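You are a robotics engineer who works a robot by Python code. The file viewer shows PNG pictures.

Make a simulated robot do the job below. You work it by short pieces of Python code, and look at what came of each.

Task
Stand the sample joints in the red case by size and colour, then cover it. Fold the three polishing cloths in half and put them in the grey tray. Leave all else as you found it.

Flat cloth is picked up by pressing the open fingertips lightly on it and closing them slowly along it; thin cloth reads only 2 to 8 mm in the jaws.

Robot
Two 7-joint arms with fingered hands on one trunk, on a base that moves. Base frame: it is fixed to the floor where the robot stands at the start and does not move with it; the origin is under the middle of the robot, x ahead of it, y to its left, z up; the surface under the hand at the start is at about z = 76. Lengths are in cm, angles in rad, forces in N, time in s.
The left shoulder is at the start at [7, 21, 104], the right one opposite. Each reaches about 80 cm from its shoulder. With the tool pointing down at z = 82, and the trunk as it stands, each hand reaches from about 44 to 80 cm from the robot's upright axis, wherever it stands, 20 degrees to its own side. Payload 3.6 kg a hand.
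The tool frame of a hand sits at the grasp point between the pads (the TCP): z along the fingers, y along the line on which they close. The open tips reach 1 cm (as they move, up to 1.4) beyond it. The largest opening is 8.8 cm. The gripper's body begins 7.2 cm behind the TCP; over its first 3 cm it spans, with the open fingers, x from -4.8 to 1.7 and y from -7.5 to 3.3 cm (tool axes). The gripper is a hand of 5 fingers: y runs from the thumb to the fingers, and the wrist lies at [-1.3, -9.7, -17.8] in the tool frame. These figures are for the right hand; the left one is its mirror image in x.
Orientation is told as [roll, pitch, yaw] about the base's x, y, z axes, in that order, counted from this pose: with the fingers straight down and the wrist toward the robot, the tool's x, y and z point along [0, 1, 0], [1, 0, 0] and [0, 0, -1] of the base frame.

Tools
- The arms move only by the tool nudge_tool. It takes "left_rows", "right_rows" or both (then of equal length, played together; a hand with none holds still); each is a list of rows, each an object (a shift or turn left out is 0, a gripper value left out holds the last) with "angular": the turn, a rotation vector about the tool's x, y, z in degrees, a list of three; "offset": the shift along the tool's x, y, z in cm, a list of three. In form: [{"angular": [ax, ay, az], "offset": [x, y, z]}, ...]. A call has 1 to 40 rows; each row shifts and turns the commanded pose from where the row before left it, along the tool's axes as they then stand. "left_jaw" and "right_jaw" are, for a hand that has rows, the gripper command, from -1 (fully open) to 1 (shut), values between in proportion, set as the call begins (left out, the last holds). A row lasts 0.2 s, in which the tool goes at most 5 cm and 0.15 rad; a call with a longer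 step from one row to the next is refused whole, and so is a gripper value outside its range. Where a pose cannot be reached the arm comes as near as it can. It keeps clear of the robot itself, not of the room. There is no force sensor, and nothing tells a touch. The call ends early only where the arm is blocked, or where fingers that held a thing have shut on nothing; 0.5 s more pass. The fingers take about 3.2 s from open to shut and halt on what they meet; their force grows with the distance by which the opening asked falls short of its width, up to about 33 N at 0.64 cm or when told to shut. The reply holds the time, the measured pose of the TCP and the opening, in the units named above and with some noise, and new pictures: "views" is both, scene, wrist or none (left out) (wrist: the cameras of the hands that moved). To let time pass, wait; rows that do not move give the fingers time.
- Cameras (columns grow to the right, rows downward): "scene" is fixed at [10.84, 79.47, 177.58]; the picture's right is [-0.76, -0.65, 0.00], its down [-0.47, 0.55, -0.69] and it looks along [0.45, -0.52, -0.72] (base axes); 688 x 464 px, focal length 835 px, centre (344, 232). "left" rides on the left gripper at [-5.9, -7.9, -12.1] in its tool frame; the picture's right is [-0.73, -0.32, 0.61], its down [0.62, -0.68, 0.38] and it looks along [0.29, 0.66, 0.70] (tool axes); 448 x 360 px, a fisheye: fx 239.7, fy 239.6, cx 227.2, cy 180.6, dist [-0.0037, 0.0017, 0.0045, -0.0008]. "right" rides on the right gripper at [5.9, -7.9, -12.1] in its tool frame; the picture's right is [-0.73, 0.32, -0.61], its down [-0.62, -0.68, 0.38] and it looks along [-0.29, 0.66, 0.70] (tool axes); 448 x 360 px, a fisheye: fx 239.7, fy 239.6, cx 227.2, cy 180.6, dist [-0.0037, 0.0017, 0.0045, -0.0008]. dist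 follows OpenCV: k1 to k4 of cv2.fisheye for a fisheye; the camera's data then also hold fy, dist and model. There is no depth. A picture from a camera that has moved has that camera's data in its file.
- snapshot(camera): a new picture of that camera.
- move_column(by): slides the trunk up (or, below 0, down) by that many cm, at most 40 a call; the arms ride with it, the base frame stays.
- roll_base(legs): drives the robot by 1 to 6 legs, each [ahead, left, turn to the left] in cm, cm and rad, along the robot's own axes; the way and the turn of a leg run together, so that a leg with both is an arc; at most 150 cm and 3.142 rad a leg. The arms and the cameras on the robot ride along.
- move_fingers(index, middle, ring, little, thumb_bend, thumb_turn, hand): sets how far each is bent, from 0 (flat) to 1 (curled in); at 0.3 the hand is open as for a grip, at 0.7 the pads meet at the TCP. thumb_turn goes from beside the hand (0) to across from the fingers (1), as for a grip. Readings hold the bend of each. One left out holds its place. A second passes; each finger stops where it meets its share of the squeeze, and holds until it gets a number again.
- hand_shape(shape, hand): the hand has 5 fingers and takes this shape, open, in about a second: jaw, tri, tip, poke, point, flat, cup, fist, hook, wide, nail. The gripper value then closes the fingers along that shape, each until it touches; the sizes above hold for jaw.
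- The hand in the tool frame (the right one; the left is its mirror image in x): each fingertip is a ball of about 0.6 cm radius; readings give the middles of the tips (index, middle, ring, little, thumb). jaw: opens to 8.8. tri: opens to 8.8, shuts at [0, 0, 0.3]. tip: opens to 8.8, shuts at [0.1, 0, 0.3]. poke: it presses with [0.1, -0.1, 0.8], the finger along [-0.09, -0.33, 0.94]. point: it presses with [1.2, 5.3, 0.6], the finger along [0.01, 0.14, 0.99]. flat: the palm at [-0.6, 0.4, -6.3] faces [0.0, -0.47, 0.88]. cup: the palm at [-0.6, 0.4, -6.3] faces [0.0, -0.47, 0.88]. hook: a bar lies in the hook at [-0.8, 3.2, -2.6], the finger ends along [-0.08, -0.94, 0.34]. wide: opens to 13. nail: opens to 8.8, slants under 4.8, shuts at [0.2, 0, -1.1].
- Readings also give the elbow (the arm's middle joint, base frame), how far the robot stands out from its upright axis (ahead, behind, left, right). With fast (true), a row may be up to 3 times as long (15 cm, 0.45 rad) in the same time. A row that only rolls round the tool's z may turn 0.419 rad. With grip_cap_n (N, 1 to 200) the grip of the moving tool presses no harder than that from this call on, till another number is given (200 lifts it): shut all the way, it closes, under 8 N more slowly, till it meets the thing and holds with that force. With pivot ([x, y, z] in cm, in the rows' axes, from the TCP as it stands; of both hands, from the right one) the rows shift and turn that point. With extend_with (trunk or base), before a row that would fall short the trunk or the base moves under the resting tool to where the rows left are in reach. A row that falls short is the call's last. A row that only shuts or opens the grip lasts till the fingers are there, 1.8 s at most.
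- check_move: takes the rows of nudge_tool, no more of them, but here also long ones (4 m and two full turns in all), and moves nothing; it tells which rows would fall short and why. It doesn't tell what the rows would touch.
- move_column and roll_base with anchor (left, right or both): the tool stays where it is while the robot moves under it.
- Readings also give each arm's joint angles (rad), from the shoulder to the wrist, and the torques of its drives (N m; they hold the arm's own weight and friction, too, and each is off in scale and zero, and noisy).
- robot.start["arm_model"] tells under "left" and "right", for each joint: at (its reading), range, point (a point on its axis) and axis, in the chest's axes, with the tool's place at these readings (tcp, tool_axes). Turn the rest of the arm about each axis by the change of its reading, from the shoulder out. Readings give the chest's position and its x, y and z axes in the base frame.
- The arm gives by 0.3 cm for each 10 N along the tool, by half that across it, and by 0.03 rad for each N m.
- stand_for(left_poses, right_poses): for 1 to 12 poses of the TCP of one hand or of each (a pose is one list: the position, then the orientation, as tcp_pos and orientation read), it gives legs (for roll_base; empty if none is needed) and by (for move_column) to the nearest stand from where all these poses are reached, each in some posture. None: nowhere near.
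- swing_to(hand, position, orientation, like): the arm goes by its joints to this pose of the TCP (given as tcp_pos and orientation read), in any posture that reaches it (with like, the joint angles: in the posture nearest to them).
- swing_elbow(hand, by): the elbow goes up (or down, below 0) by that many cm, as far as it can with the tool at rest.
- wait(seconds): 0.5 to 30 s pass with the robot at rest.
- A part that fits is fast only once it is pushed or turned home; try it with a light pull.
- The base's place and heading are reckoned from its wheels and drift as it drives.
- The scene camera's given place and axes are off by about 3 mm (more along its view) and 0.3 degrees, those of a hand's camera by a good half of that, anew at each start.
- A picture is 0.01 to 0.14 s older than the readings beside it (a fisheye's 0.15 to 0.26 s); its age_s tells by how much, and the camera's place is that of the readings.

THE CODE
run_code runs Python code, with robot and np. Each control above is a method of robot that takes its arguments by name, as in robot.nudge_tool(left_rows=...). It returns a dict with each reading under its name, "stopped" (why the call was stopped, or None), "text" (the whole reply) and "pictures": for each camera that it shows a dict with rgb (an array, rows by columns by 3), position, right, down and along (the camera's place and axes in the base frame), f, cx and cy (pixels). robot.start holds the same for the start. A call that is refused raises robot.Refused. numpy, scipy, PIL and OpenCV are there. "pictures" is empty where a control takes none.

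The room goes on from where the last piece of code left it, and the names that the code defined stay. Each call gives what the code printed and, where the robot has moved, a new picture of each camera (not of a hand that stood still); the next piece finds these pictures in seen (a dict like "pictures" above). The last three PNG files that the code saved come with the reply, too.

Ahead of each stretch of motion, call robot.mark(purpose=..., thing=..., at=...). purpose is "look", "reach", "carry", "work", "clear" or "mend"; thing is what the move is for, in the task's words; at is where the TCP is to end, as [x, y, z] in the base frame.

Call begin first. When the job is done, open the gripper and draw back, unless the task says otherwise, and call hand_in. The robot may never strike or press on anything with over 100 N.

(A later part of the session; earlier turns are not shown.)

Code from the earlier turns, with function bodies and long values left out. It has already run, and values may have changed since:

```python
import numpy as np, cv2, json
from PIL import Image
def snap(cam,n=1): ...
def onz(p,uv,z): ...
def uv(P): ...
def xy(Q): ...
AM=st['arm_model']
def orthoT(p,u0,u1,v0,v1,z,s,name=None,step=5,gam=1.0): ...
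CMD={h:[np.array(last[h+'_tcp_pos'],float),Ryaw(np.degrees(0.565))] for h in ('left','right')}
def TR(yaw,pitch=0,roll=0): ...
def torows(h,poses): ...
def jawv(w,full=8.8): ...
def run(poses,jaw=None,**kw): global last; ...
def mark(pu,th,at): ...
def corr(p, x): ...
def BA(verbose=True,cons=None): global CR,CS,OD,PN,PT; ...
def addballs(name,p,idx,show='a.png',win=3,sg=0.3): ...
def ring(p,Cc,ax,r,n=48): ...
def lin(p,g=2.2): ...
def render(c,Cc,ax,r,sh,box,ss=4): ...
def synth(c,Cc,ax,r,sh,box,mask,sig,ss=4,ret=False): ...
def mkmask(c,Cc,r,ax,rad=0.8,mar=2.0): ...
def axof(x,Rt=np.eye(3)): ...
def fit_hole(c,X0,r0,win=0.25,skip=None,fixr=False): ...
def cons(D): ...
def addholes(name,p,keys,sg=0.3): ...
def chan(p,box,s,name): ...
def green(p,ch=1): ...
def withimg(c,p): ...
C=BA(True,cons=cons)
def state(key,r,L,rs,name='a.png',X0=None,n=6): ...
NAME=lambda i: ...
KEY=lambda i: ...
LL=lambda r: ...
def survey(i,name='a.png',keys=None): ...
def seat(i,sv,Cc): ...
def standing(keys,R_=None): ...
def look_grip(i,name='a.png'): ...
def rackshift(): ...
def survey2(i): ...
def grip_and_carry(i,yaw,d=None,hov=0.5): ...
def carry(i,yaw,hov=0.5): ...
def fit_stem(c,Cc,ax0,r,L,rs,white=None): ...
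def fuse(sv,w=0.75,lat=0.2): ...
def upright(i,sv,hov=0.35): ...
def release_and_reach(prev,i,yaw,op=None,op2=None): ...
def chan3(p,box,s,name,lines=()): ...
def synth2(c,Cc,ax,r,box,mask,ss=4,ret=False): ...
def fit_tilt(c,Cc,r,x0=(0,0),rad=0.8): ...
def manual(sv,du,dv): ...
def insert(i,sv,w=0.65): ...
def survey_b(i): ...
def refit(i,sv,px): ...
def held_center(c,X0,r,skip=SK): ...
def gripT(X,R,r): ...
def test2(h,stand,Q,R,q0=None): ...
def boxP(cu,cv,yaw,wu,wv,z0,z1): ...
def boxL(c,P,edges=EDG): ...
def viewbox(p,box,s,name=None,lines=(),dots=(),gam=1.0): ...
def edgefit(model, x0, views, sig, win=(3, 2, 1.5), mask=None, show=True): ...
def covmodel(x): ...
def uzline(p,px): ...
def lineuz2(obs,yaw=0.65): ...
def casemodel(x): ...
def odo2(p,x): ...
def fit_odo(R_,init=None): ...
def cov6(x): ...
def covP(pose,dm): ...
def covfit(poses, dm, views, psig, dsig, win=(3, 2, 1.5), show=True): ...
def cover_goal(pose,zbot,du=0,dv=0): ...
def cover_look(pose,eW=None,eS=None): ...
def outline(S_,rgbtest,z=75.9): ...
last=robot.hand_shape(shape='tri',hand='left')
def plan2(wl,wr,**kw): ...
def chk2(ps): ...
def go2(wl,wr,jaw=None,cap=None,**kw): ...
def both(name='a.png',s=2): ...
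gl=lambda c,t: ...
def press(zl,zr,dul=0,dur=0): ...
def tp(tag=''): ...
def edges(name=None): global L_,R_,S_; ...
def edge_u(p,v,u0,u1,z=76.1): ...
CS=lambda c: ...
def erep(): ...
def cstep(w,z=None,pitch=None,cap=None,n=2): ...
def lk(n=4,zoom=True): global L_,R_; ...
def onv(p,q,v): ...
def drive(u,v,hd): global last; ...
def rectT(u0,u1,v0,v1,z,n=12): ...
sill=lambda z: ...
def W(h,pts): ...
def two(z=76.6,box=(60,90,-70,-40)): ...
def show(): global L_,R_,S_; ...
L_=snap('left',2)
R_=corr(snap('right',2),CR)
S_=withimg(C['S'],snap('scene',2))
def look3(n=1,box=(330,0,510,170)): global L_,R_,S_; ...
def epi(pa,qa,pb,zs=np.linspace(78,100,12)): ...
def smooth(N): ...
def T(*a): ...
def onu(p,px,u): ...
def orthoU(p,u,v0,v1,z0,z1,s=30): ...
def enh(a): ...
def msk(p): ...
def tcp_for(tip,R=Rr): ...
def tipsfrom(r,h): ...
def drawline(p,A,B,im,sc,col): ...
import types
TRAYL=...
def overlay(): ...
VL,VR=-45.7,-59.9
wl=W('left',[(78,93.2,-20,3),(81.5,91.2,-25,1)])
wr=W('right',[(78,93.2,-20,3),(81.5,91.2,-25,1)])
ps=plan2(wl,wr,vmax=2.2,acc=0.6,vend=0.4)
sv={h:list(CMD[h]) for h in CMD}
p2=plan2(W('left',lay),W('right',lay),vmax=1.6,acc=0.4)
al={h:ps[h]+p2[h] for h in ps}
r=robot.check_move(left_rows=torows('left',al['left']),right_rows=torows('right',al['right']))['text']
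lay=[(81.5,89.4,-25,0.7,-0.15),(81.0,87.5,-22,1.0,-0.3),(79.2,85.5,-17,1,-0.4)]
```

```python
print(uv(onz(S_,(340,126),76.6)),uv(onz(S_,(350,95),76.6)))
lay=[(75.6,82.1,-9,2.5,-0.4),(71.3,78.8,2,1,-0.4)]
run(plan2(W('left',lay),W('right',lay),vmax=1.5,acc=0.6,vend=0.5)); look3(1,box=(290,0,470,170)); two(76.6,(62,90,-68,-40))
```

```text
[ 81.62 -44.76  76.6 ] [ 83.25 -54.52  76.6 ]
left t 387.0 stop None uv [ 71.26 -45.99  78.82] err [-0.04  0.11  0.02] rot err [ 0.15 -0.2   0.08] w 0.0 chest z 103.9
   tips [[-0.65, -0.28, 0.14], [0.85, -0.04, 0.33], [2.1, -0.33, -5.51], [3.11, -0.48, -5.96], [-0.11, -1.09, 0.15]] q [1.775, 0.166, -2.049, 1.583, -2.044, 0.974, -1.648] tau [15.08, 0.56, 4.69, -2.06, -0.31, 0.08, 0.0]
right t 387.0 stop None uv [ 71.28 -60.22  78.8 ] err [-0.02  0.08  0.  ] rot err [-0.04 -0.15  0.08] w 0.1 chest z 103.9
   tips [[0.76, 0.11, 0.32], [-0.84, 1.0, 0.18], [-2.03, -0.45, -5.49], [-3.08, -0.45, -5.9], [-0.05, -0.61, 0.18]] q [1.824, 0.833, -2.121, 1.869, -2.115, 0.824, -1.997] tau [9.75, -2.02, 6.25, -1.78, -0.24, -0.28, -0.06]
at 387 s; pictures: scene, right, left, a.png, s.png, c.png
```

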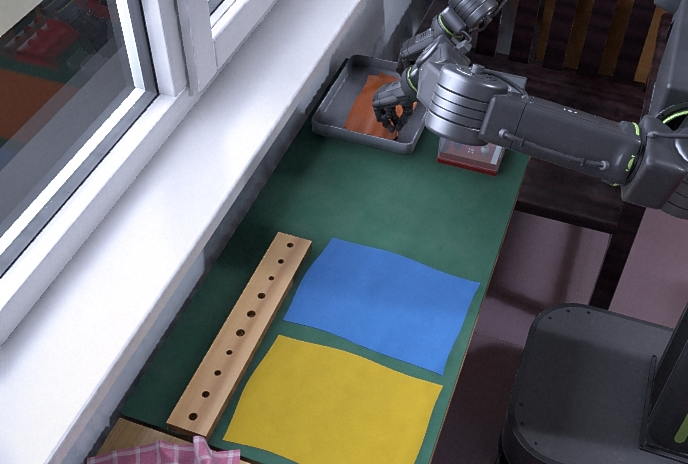

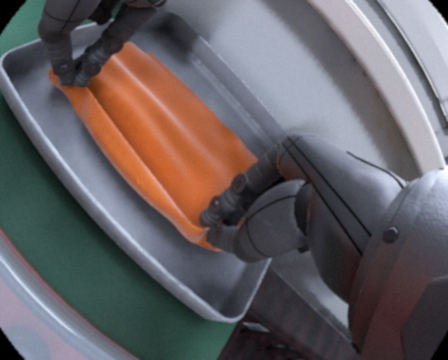

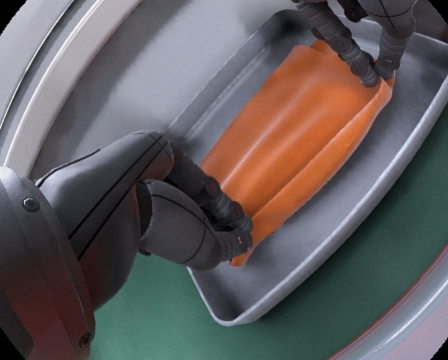

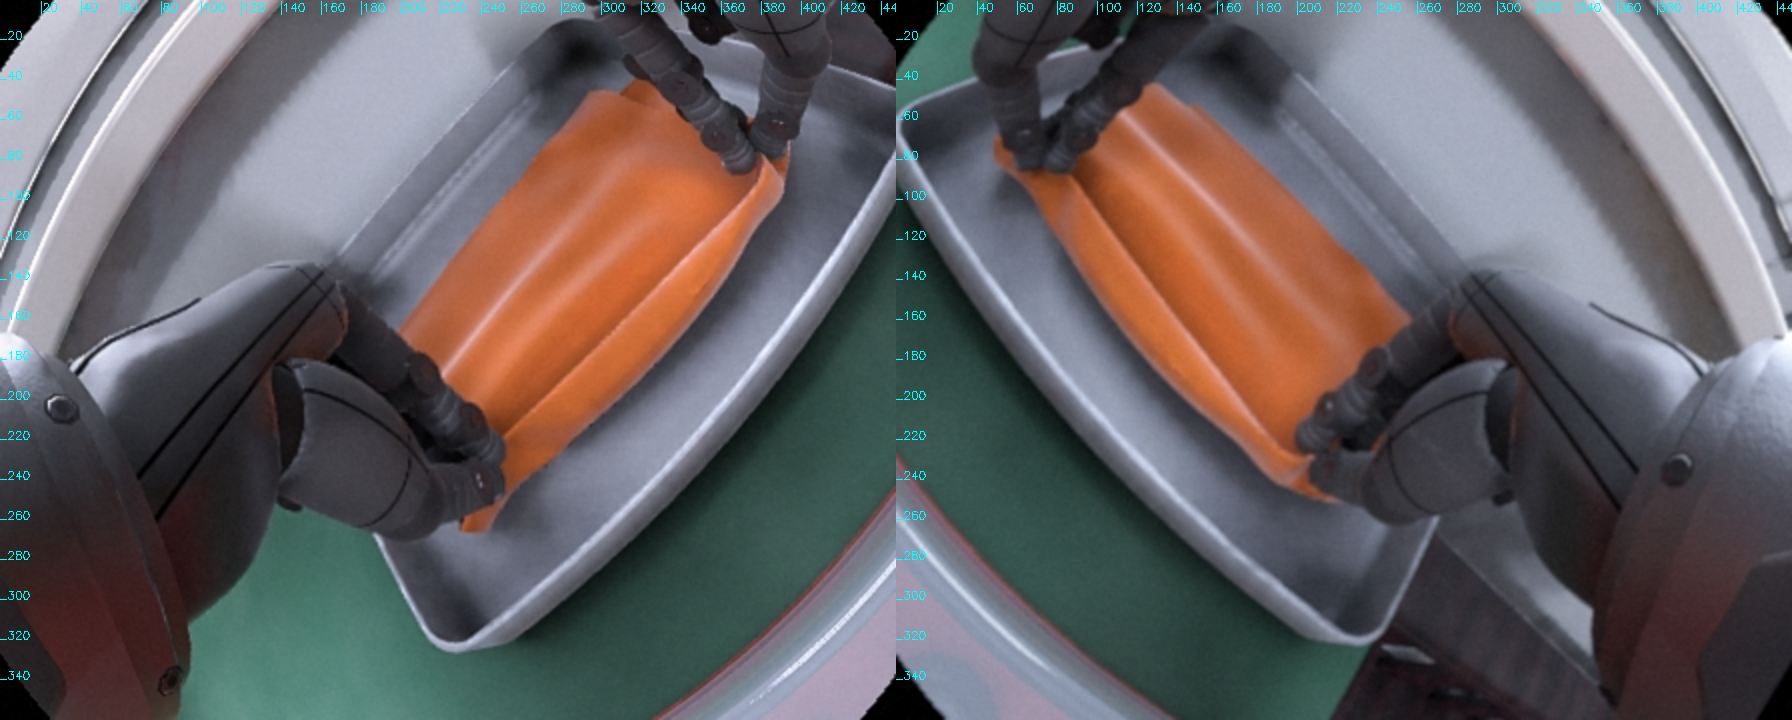

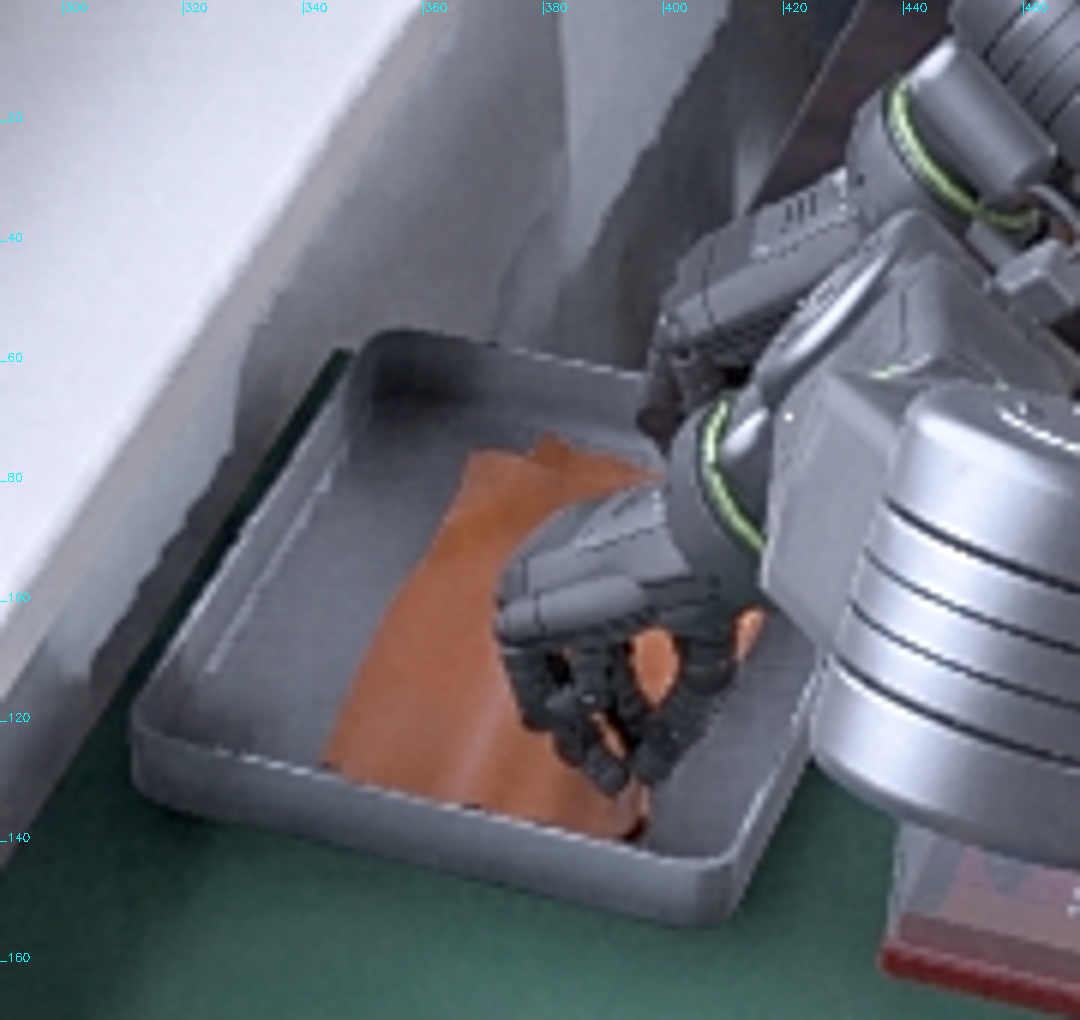

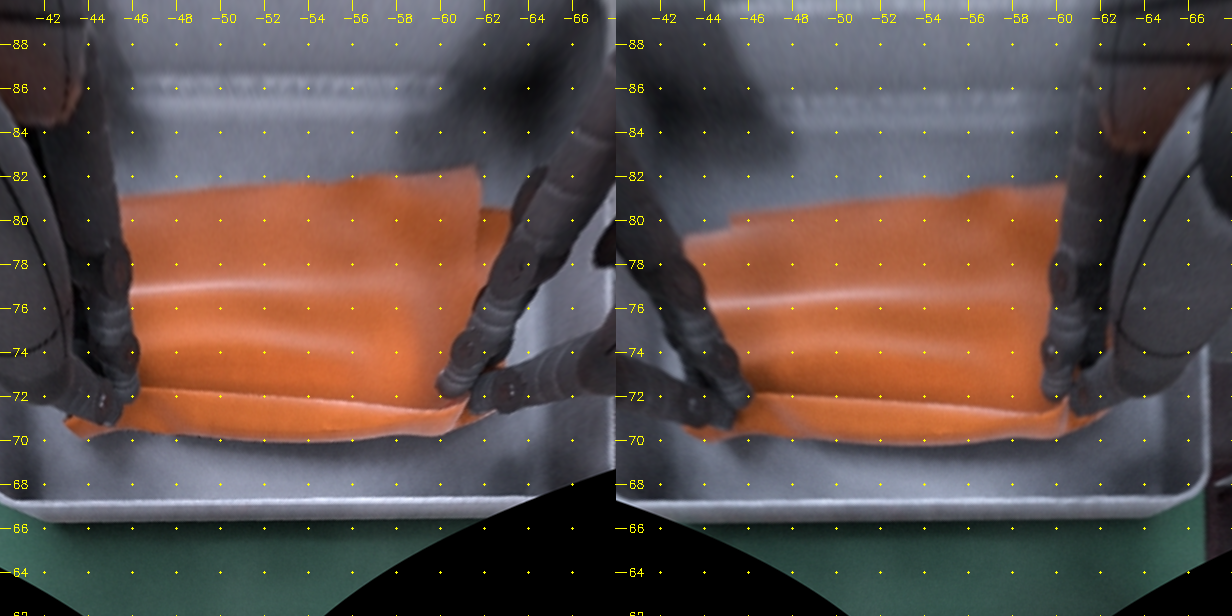

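```python
mark('carry','orange polishing cloth',xy([70.6,VL-0.4,78.2]))
lay=[(70.6,78.2,0,1,-0.4)]
run(plan2(W('left',lay),W('right',lay),vmax=0.6,acc=0.4))
mark('clear','orange polishing cloth',xy([67,VL-0.4,86]))
lay=[(70.1,78.7,6,0.5,-0.4),(68.3,79.7,10,1.0,-0.4),(67,86,3,1,-0.4)]
ps=plan2(W('left',lay),W('right',lay),vmax=1.6,acc=0.3,vend=1.0)
ps={h:[tuple(CMD[h])]*4+ps[h] for h in ps}
run(ps,jawv(2.6)); look3(2,box=(290,0,470,170)); two(76.6,(62,90,-68,-40))
```

```text
left t 388.1 stop None uv [ 70.56 -45.95  78.2 ] err [-0.04  0.15  0.  ] rot err [ 0.13 -0.09  0.08] w 0.0 chest z 103.9
   tips [[-0.5, -0.26, 0.16], [0.85, -0.04, 0.33], [2.1, -0.33, -5.51], [3.11, -0.48, -5.96], [-0.11, -1.09, 0.15]] q [1.768, 0.175, -2.063, 1.635, -2.128, 0.983, -1.567] tau [14.19, 0.73, 4.91, -1.58, -0.33, 0.08, 0.02]
right t 388.1 stop None uv [ 70.6  -60.17  78.23] err [0.   0.13 0.03] rot err [ 0.09 -0.15  0.08] w 0.1 chest z 103.9
   tips [[0.76, 0.11, 0.32], [-0.84, 1.0, 0.18], [-2.03, -0.45, -5.49], [-3.08, -0.45, -5.9], [-0.05, -0.61, 0.18]] q [1.801, 0.86, -2.119, 1.918, -2.218, 0.822, -1.923] tau [9.54, -1.73, 6.12, -1.81, -0.2, -0.26, -0.05]
left t 392.1 stop None uv [ 66.99 -45.94  86.  ] err [-0.01  0.16  0.  ] rot err [ 0.   -0.02  0.2 ] w 2.52 chest z 103.89
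   tips [[-0.65, 1.9, 0.31], [0.72, 1.92, 0.31], [2.14, -0.6, -4.57], [3.14, -0.74, -5.26], [-0.06, -1.9, 0.25]] q [1.948, 0.223, -1.979, 1.773, -1.897, 1.082, -1.627] tau [14.1, 0.92, 5.28, -1.98, -0.31, 0.03, 0.05]
right t 392.1 stop None uv [ 67.04 -60.2   85.99] err [ 0.04  0.1  -0.01] rot err [ 0.04 -0.07 -0.03] w 2.62 chest z 103.89
   tips [[0.73, 1.92, 0.3], [-0.89, 1.93, 0.22], [-2.03, -0.62, -4.69], [-3.0, -0.77, -5.22], [0.02, -1.96, 0.13]] q [2.019, 0.934, -2.098, 2.063, -1.955, 0.974, -2.039] tau [7.92, -3.15, 6.6, -2.11, -0.26, -0.34, -0.06]
at 392 s; pictures: scene, right, left, a.png, s.png, c.png
```

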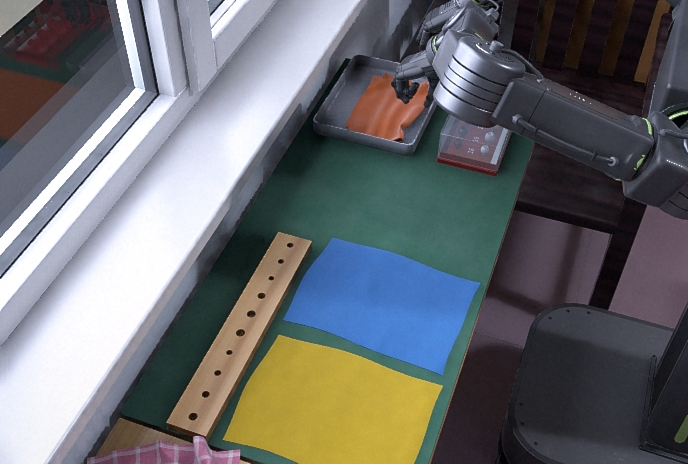

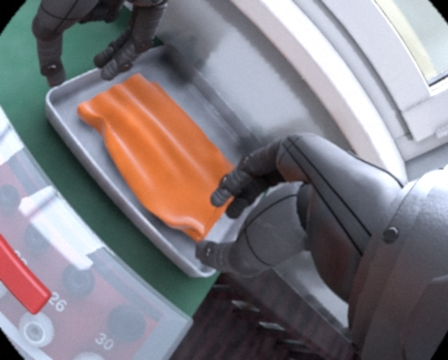

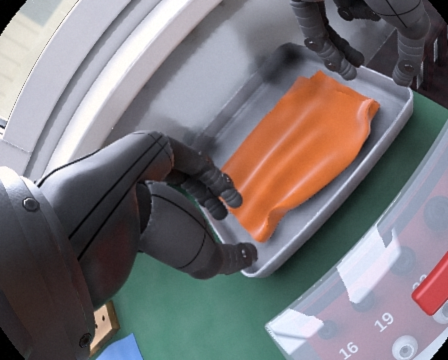

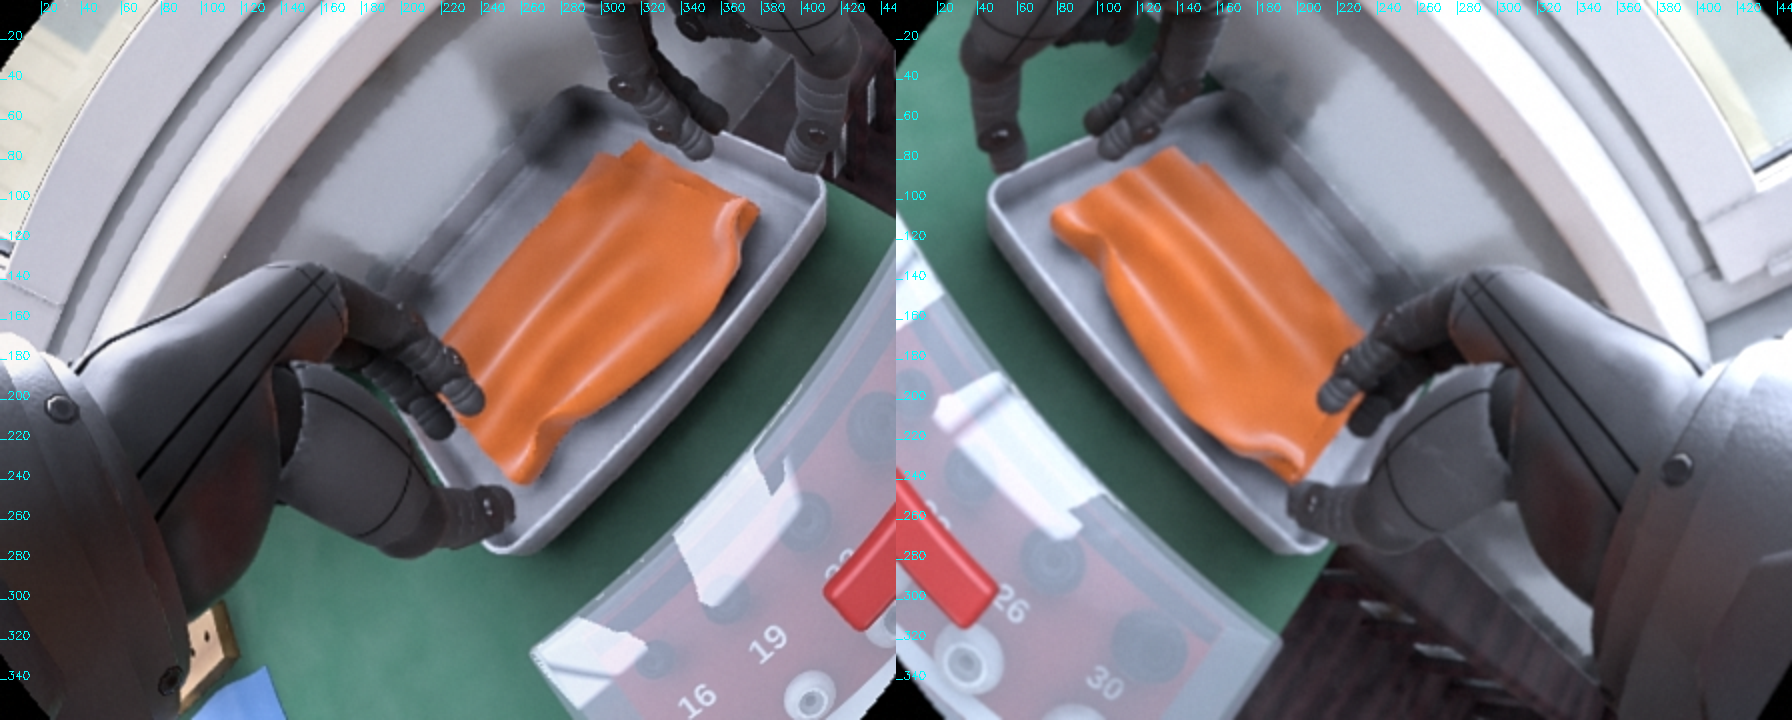

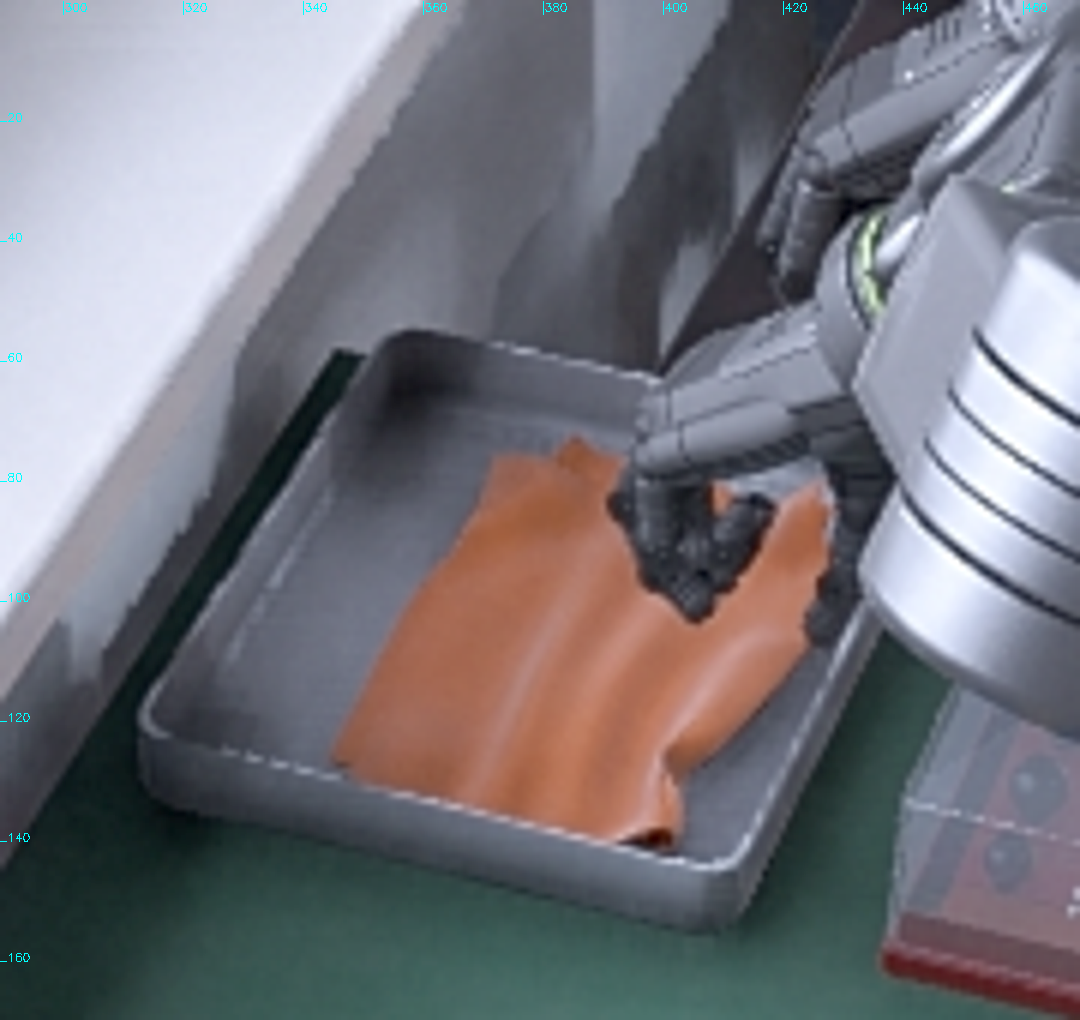

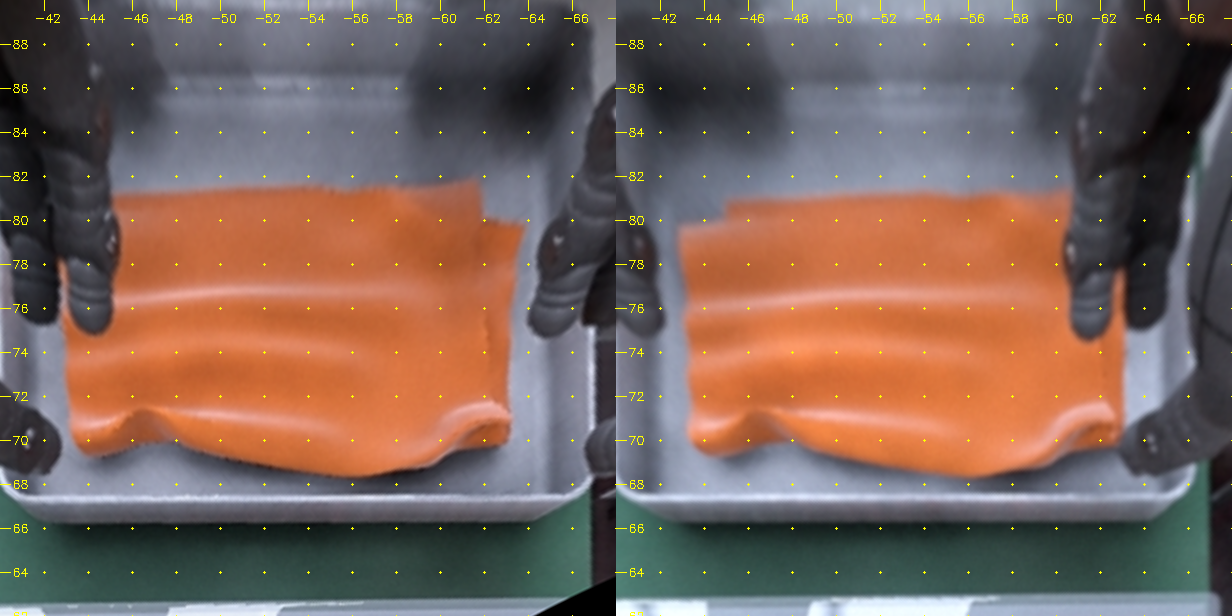

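```python
S_=withimg(C['S'],snap('scene',4))
orthoT(S_,42,84,-24,28,76.0,20,'c.png',step=2)
print(last['robot x, y, heading'], uv([*last['robot x, y, heading'][:2],0]))
```

```text
[29.18, -34.02, 0.353] [ 15.78 -41.95   0.  ]
at 392 s; pictures: c.png
```

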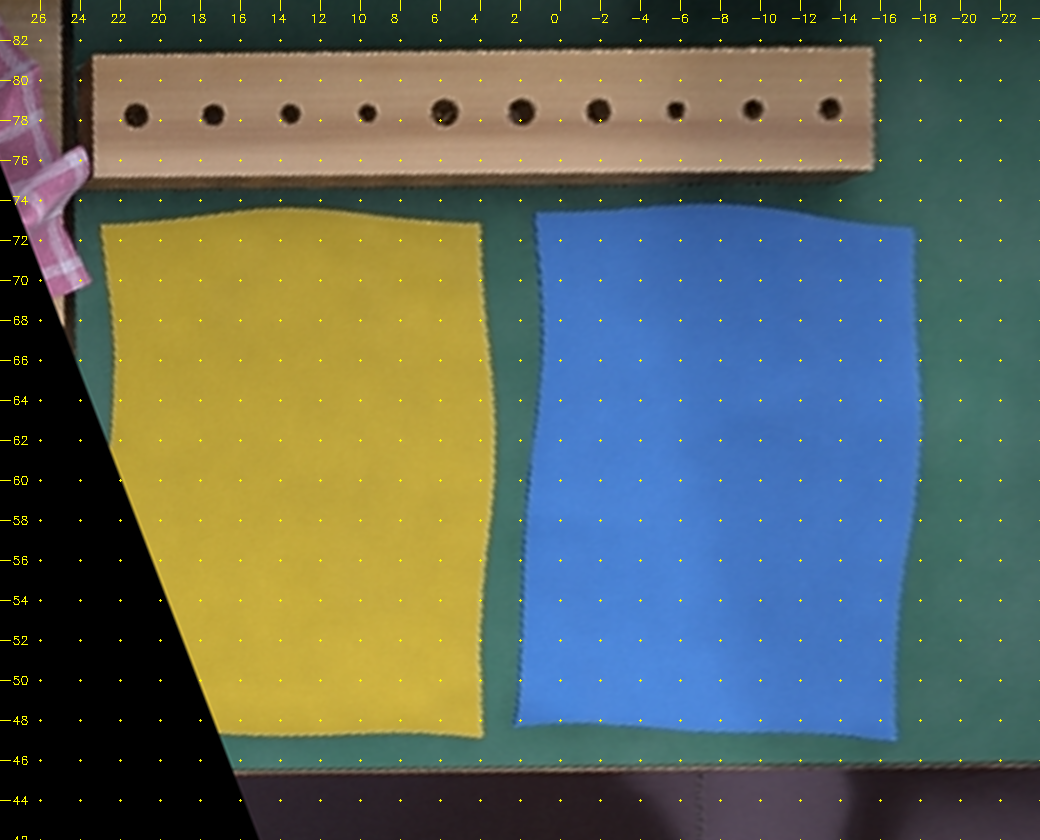

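```python
BL=np.array([60.47,-0.95]); BR=np.array([59.85,-15.55]); YB=-2.4
wl=[(xy([64,-30,87]),TR(-10+YB,0),6),(xy([*BL,82]),TR(-10+YB,-1),3),(xy([*BL,77]),TR(-10+YB,-1))]
wr=[(xy([64,-44.5,87]),TR(10+YB,0),6),(xy([*BR,82]),TR(10+YB,-1),3),(xy([*BR,77]),TR(10+YB,-1))]
ps=plan2(wl,wr); chk2(ps)
def pose(Q,R):
    return None
for h in CMD: print(h,last[h+'_joint angles'],[j['range'] for j in robot.start['arm_model'][h]['joints']] if 'joints' in robot.start['arm_model'][h] else robot.start['arm_model'][h].keys())
```

```text
right hand would fall short: row 12 (row 12: joint 2, 6 at its end (1 is at the shoulder); short by 0.7 cm and 0.0 rad; no clear posture reaches the last pose from here; it does with the base 7.1 cm ahead and 7.1 to the left; it does with the tool turned by [0.07, 0.244, 0.0] rad about the base axes; with extend_with the robot looks for a place from which the rows are in reach)
left fingertips at the last pose, as now bent (base frame): [[59.0, 19.4, 76.7], [58.9, 20.8, 76.7], [56.1, 21.9, 81.5], [55.9, 22.8, 82.1], [55.2, 19.6, 76.6]]
right fingertips at the last pose, as now bent (base frame): [[62.9, 7.4, 76.6], [63.6, 6.1, 76.6], [61.9, 3.7, 81.6], [62.2, 2.9, 82.1], [59.7, 5.0, 76.7]]
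left [1.948, 0.223, -1.979, 1.773, -1.897, 1.082, -1.627] dict_keys(['at', 'range', 'point', 'axis', 'slides', 'tcp', 'tool_axes'])
right [2.019, 0.934, -2.098, 2.063, -1.955, 0.974, -2.039] dict_keys(['at', 'range', 'point', 'axis', 'slides', 'tcp', 'tool_axes'])
at 392 s; pictures: scene
```

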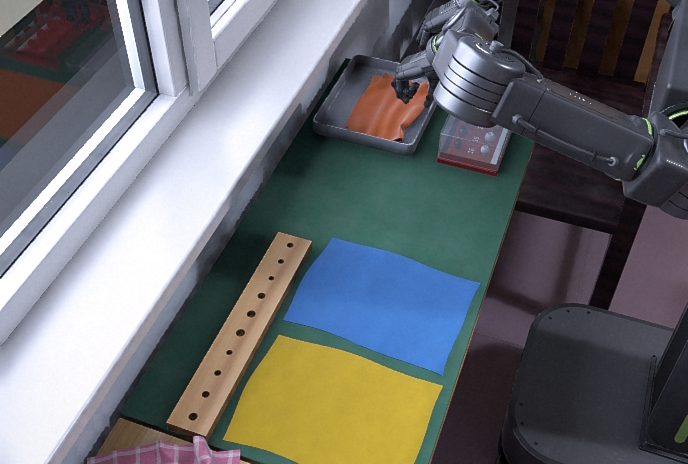

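```python
qL=last['left_joint angles']; qR=last['right_joint angles']
tests=[('left',[*BL,77],TR(-10+YB,0)),('right',[*BR,77],TR(10+YB,0)),('right',[62,-16,93],TR(10,0)),
('left',[81.5,-46,91],TR(-10,-25)),('right',[81.5,-60.4,91],TR(10,-25)),('left',[70.5,-46,78.4],TR(-10,0)),('right',[70.5,-60.4,78.4],TR(10,0)),
('left',[82.5,-46,78.6],TR(-10,-15)),('right',[82.5,-60.4,78.6],TR(10,-15)),('left',[70,-46,93],TR(-10,-4))]
for st in [(15.6,-34,20),(15.6,-31,20),(15.6,-28,20),(15.6,-25,20),(15.6,-22,20),(15.6,-28,15),(15.6,-28,25),(13,-28,20)]:
    out=[]
    for h,Q,R in tests:
        q,e,m=test2(h,st,Q,R,qL if h=='left' else qR); out.append('%.1f/%.2f'%(e,m))
    print(st,' '.join(out))
print(AM['left']['range'])
```

```text
(15.6, -34, 20) 0.0/0.38 0.0/0.12 0.0/0.20 0.0/0.37 0.0/0.54 0.0/0.36 0.0/0.60 0.0/0.27 0.0/0.59 0.0/0.36
(15.6, -31, 20) 0.0/0.33 0.0/0.19 0.0/0.29 0.0/0.27 0.0/0.63 0.0/0.27 0.0/0.60 0.0/0.16 0.0/0.66 0.0/0.30
(15.6, -28, 20) 0.0/0.29 0.0/0.27 0.0/0.34 0.0/0.17 0.0/0.58 0.0/0.17 0.0/0.48 0.2/0.00 0.0/0.51 0.0/0.20
(15.6, -25, 20) 0.0/0.26 0.0/0.30 0.0/0.35 0.0/0.04 0.0/0.40 0.0/0.07 0.0/0.35 13.7/0.00 0.0/0.29 0.0/0.10
(15.6, -22, 20) 0.0/0.24 0.0/0.30 0.0/0.36 7.4/0.00 0.0/0.18 3.7/0.00 0.0/0.21 23.9/0.00 0.0/0.00 0.7/0.00
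(15.6, -28, 15) 0.0/0.24 0.0/0.20 0.0/0.29 0.0/0.30 0.0/0.57 0.0/0.28 0.0/0.47 0.0/0.19 0.0/0.43 0.0/0.31
(15.6, -28, 25) 0.0/0.35 0.0/0.29 0.0/0.33 0.0/0.02 0.0/0.56 0.0/0.05 0.0/0.48 11.4/0.00 0.0/0.55 0.0/0.09
(13, -28, 20) 0.0/0.39 0.0/0.30 0.0/0.34 0.0/0.11 0.0/0.50 0.0/0.14 0.0/0.43 5.6/0.00 0.0/0.33 0.0/0.18
[[-1.15192, 2.96706], [-0.40143, 2.56563], [-2.56563, 2.56563], [0.03491, 2.51327], [-2.86234, 2.86234], [-1.41372, 1.41372], [-3.00197, 3.00197]]
at 392 s; pictures: none, as the robot has not moved
```

```python
mark('reach','blue polishing cloth',xy([*BL,77]))
drive(15.6,-31,20)
wl=[(xy([62,-8,85.5]),TR(-10+YB,0),6),(xy([*BL,81.5]),TR(-10+YB,-1))]
wr=[(xy([61.5,-22.5,85.5]),TR(10+YB,0),6),(xy([*BR,81.5]),TR(10+YB,-1))]
ps=plan2(wl,wr,vmax=4.2,acc=1.3,vend=0.9)
print(len(ps['left']),[round(float(np.linalg.norm(a[0]-b[0])),1) for a,b in zip(ps['left'],ps['right'])])
r=robot.check_move(left_rows=torows('left',ps['left']),right_rows=torows('right',ps['right']))['text']; print(r[:300])
if r.startswith('every row'):
    run(ps,jawv(4.4)); lk(4,zoom=False); two(76.05,(44,78,-22,6)); tp('hover blue')
```

```text
leg [-0.16 10.95 -0.  ]
left t 393.7 stop None uv [ 66.81 -35.03  86.03] err [0. 0. 0.] rot err [0. 0. 0.] w 2.52 chest z 103.89
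   tips [[-0.65, 1.9, 0.31], [0.72, 1.92, 0.31], [2.14, -0.6, -4.57], [3.14, -0.74, -5.26], [-0.06, -1.9, 0.25]] q [1.948, 0.223, -1.979, 1.773, -1.895, 1.082, -1.627] tau [13.31, 0.58, 4.91, -2.48, -0.37, -0.03, 0.04]
right t 393.7 stop None uv [ 66.8  -49.29  86.04] err [0. 0. 0.] rot err [0. 0. 0.] w 2.62 chest z 103.89
   tips [[0.73, 1.92, 0.3], [-0.89, 1.93, 0.22], [-2.03, -0.62, -4.69], [-3.0, -0.77, -5.22], [0.02, -1.96, 0.13]] q [2.021, 0.934, -2.098, 2.065, -1.955, 0.976, -2.039] tau [8.66, -3.23, 5.75, -1.81, -0.36, -0.32, -0.06]
stand [ 15.54 -31.08   0.  ] 20.397297506657306 None
12 [14.3, 14.3, 14.3, 14.4, 14.4, 14.4, 14.5, 14.5, 14.6, 14.6, 14.6, 14.6]
every row is in reach
left fingertips at the last pose, as now bent (base frame): [[59.2, 19.3, 81.2], [59.0, 20.7, 81.2], [56.2, 21.7, 86.1], [56.0, 22.7, 86.7], [55.3, 19.5, 81.2]]
right fingertips at the last pose, as now bent (base frame): [[62.9, 7.3, 81.3], [63.6, 6.0, 81.2], [61.9, 3.6, 86.2]
left t 397.6 stop None uv [60.45 -1.06 81.48] err [-0.02 -0.11 -0.02] rot err [-0.03  0.2   0.08] w 4.17 chest z 103.88
   tips [[-0.67, 2.65, 0.35], [0.66, 2.86, 0.28], [2.14, -0.6, -4.57], [3.14, -0.74, -5.26], [0.04, -2.75, 0.3]] q [1.936, 1.449, -2.126, 2.243, -2.11, 0.867, -2.365] tau [6.09, -3.06, 5.17, -0.27, -0.25, -0.41, 0.08]
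right t 397.6 stop None uv [ 59.8  -15.61  81.51] err [-0.05 -0.06  0.01] rot err [-0.16 -0.06 -0.1 ] w 4.3 chest z 103.88
   tips [[0.7, 2.87, 0.26], [-0.84, 2.77, 0.29], [-2.03, -0.62, -4.69], [-3.0, -0.77, -5.22], [0.05, -2.9, 0.24]] q [1.728, -0.093, -1.852, 1.714, -2.131, 1.368, -1.326] tau [9.82, 1.24, 6.55, -1.9, -0.44, 0.03, -0.11]
left w 4.17 bend [0.51, 0.5, 0.95, 0.96, 0.51, 1.0] | idx [62.9  -2.28 81.17] mid [63.39 -1.03 81.24] th [57.78 -0.44 81.14] | tool z [0.35 0.28 0.3 ] y [ 2.65  2.86 -2.75]
right w 4.3 bend [0.5, 0.5, 0.95, 0.96, 0.51, 1.0] | idx [ 62.55 -14.54  81.3 ] mid [ 62.66 -16.08  81.27] th [ 56.92 -15.94  81.22] | tool z [0.26 0.29 0.24] y [ 2.87  2.77 -2.9 ]
at 398 s; pictures: scene, right, left, a.png, c.png
```

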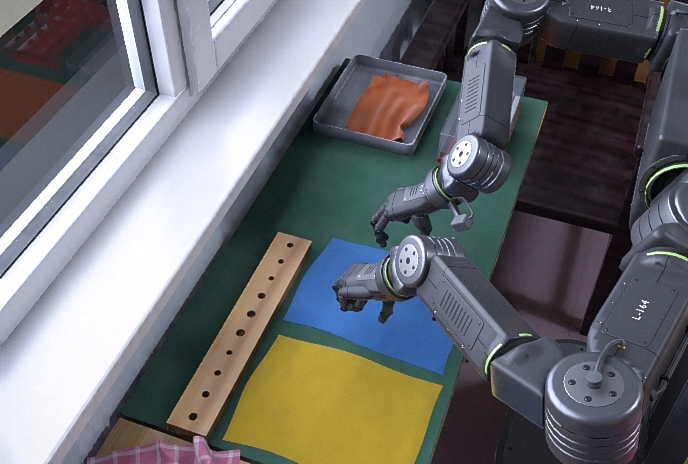

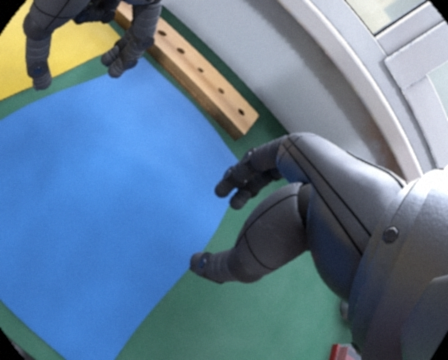

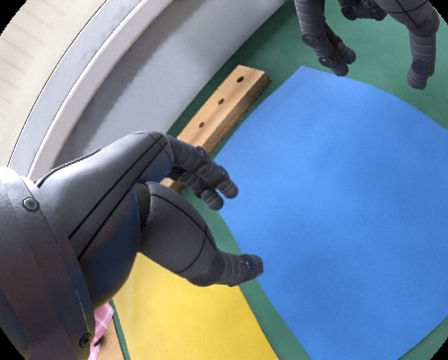

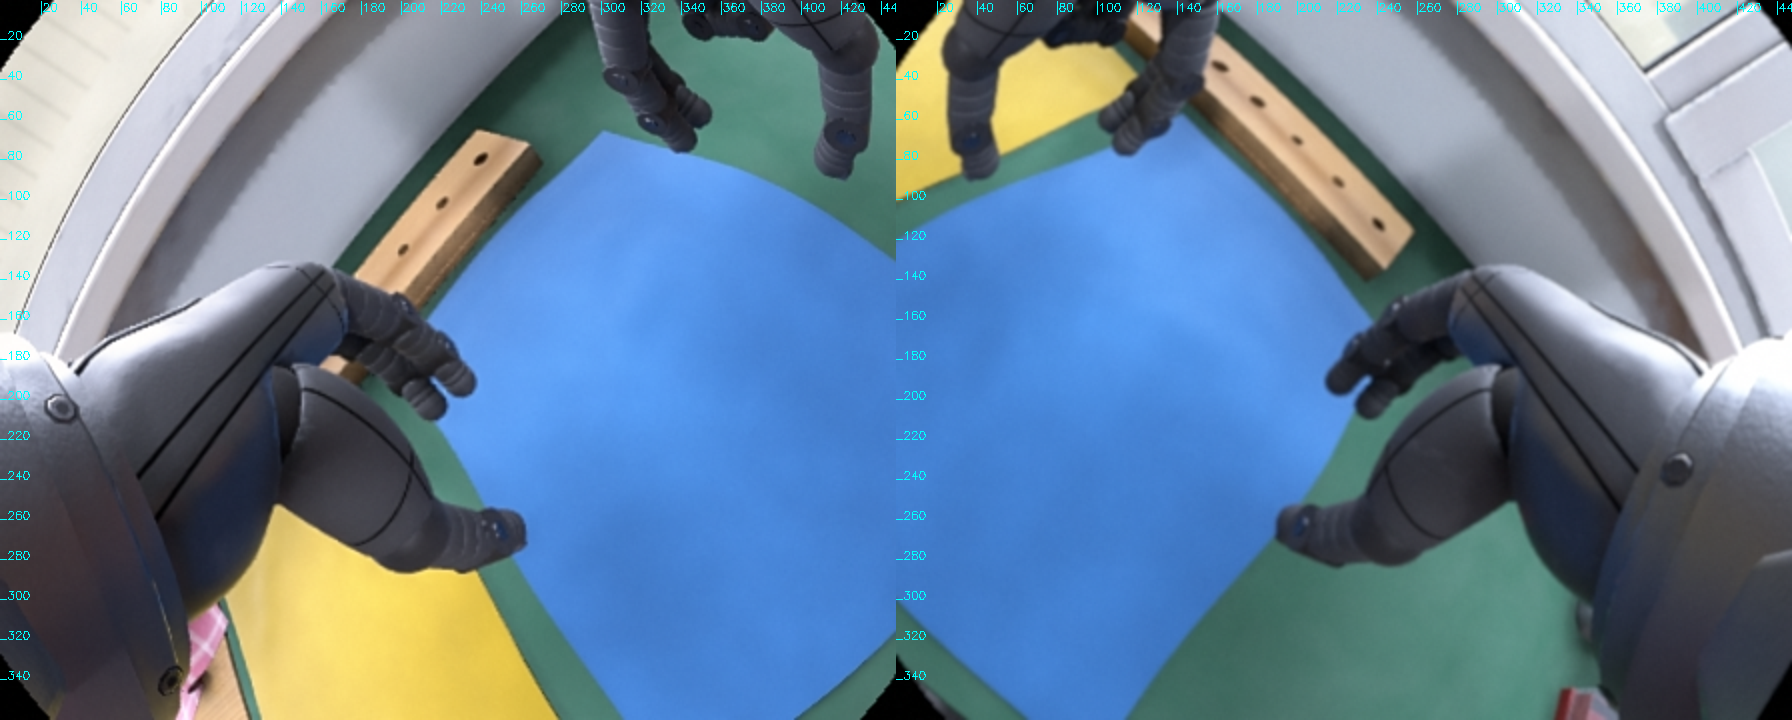

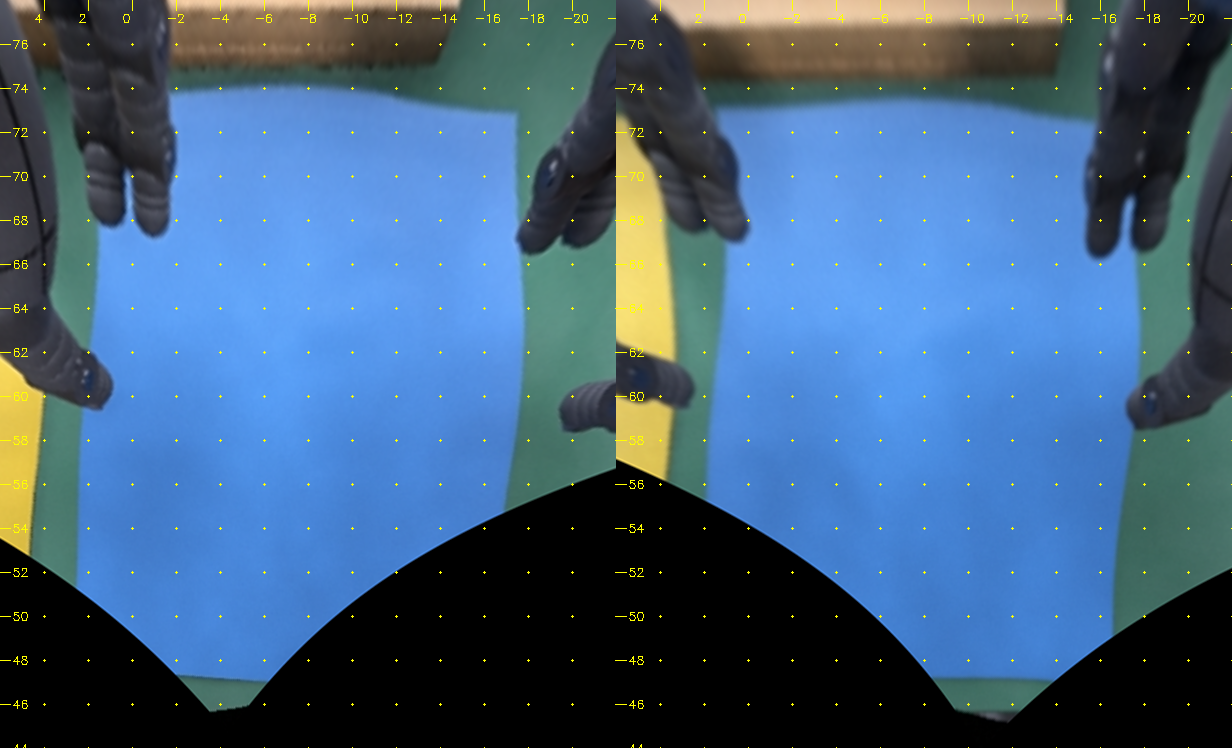

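```python
BL=np.array([60.52,-0.7]); BR=np.array([59.83,-15.3])
wl=[(xy([*BL,78.3]),TR(-10+YB,-0.8),1.0),(xy([*BL,76.93]),TR(-10+YB,-0.8))]
wr=[(xy([*BR,78.3]),TR(10+YB,-0.5),1.0),(xy([*BR,76.9]),TR(10+YB,-0.5))]
go2(wl,wr,vmax=1.6,acc=0.8,vend=0.35)
tp('press blue'); lk(2)
```

```text
left t 399.3 stop None uv [60.55 -0.87 77.09] err [ 0.03 -0.17  0.16] rot err [-0.01  0.11  0.02] w 4.23 chest z 103.9
   tips [[-0.67, 2.65, 0.35], [0.66, 2.86, 0.28], [2.14, -0.6, -4.57], [3.14, -0.74, -5.26], [0.09, -2.78, 0.29]] q [1.834, 1.408, -2.183, 2.196, -2.264, 0.757, -2.271] tau [5.83, -2.34, 3.76, 0.02, -0.02, -0.1, 0.01]
right t 399.3 stop None uv [ 59.83 -15.36  77.06] err [-0.   -0.06  0.16] rot err [0.03 0.32 0.02] w 4.34 chest z 103.9
   tips [[0.7, 2.87, 0.26], [-0.73, 2.82, 0.34], [-2.03, -0.62, -4.69], [-3.0, -0.77, -5.22], [0.14, -2.81, 0.26]] q [1.546, -0.087, -1.833, 1.663, -2.283, 1.4, -1.365] tau [8.55, -0.34, 4.09, -0.9, 0.09, 0.19, -0.06]
left w 4.23 bend [0.51, 0.5, 0.95, 0.96, 0.51, 1.0] | idx [63.   -2.1  76.77] mid [63.49 -0.84 76.84] th [57.86 -0.19 76.77] | tool z [0.35 0.28 0.29] y [ 2.65  2.86 -2.78]
right w 4.34 bend [0.5, 0.5, 0.95, 0.96, 0.5, 1.0] | idx [ 62.58 -14.28  76.81] mid [ 62.72 -15.71  76.73] th [ 57.02 -15.59  76.79] | tool z [0.26 0.34 0.26] y [ 2.87  2.82 -2.81]
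at 399 s; pictures: scene, right, left, a.png, b.png
```

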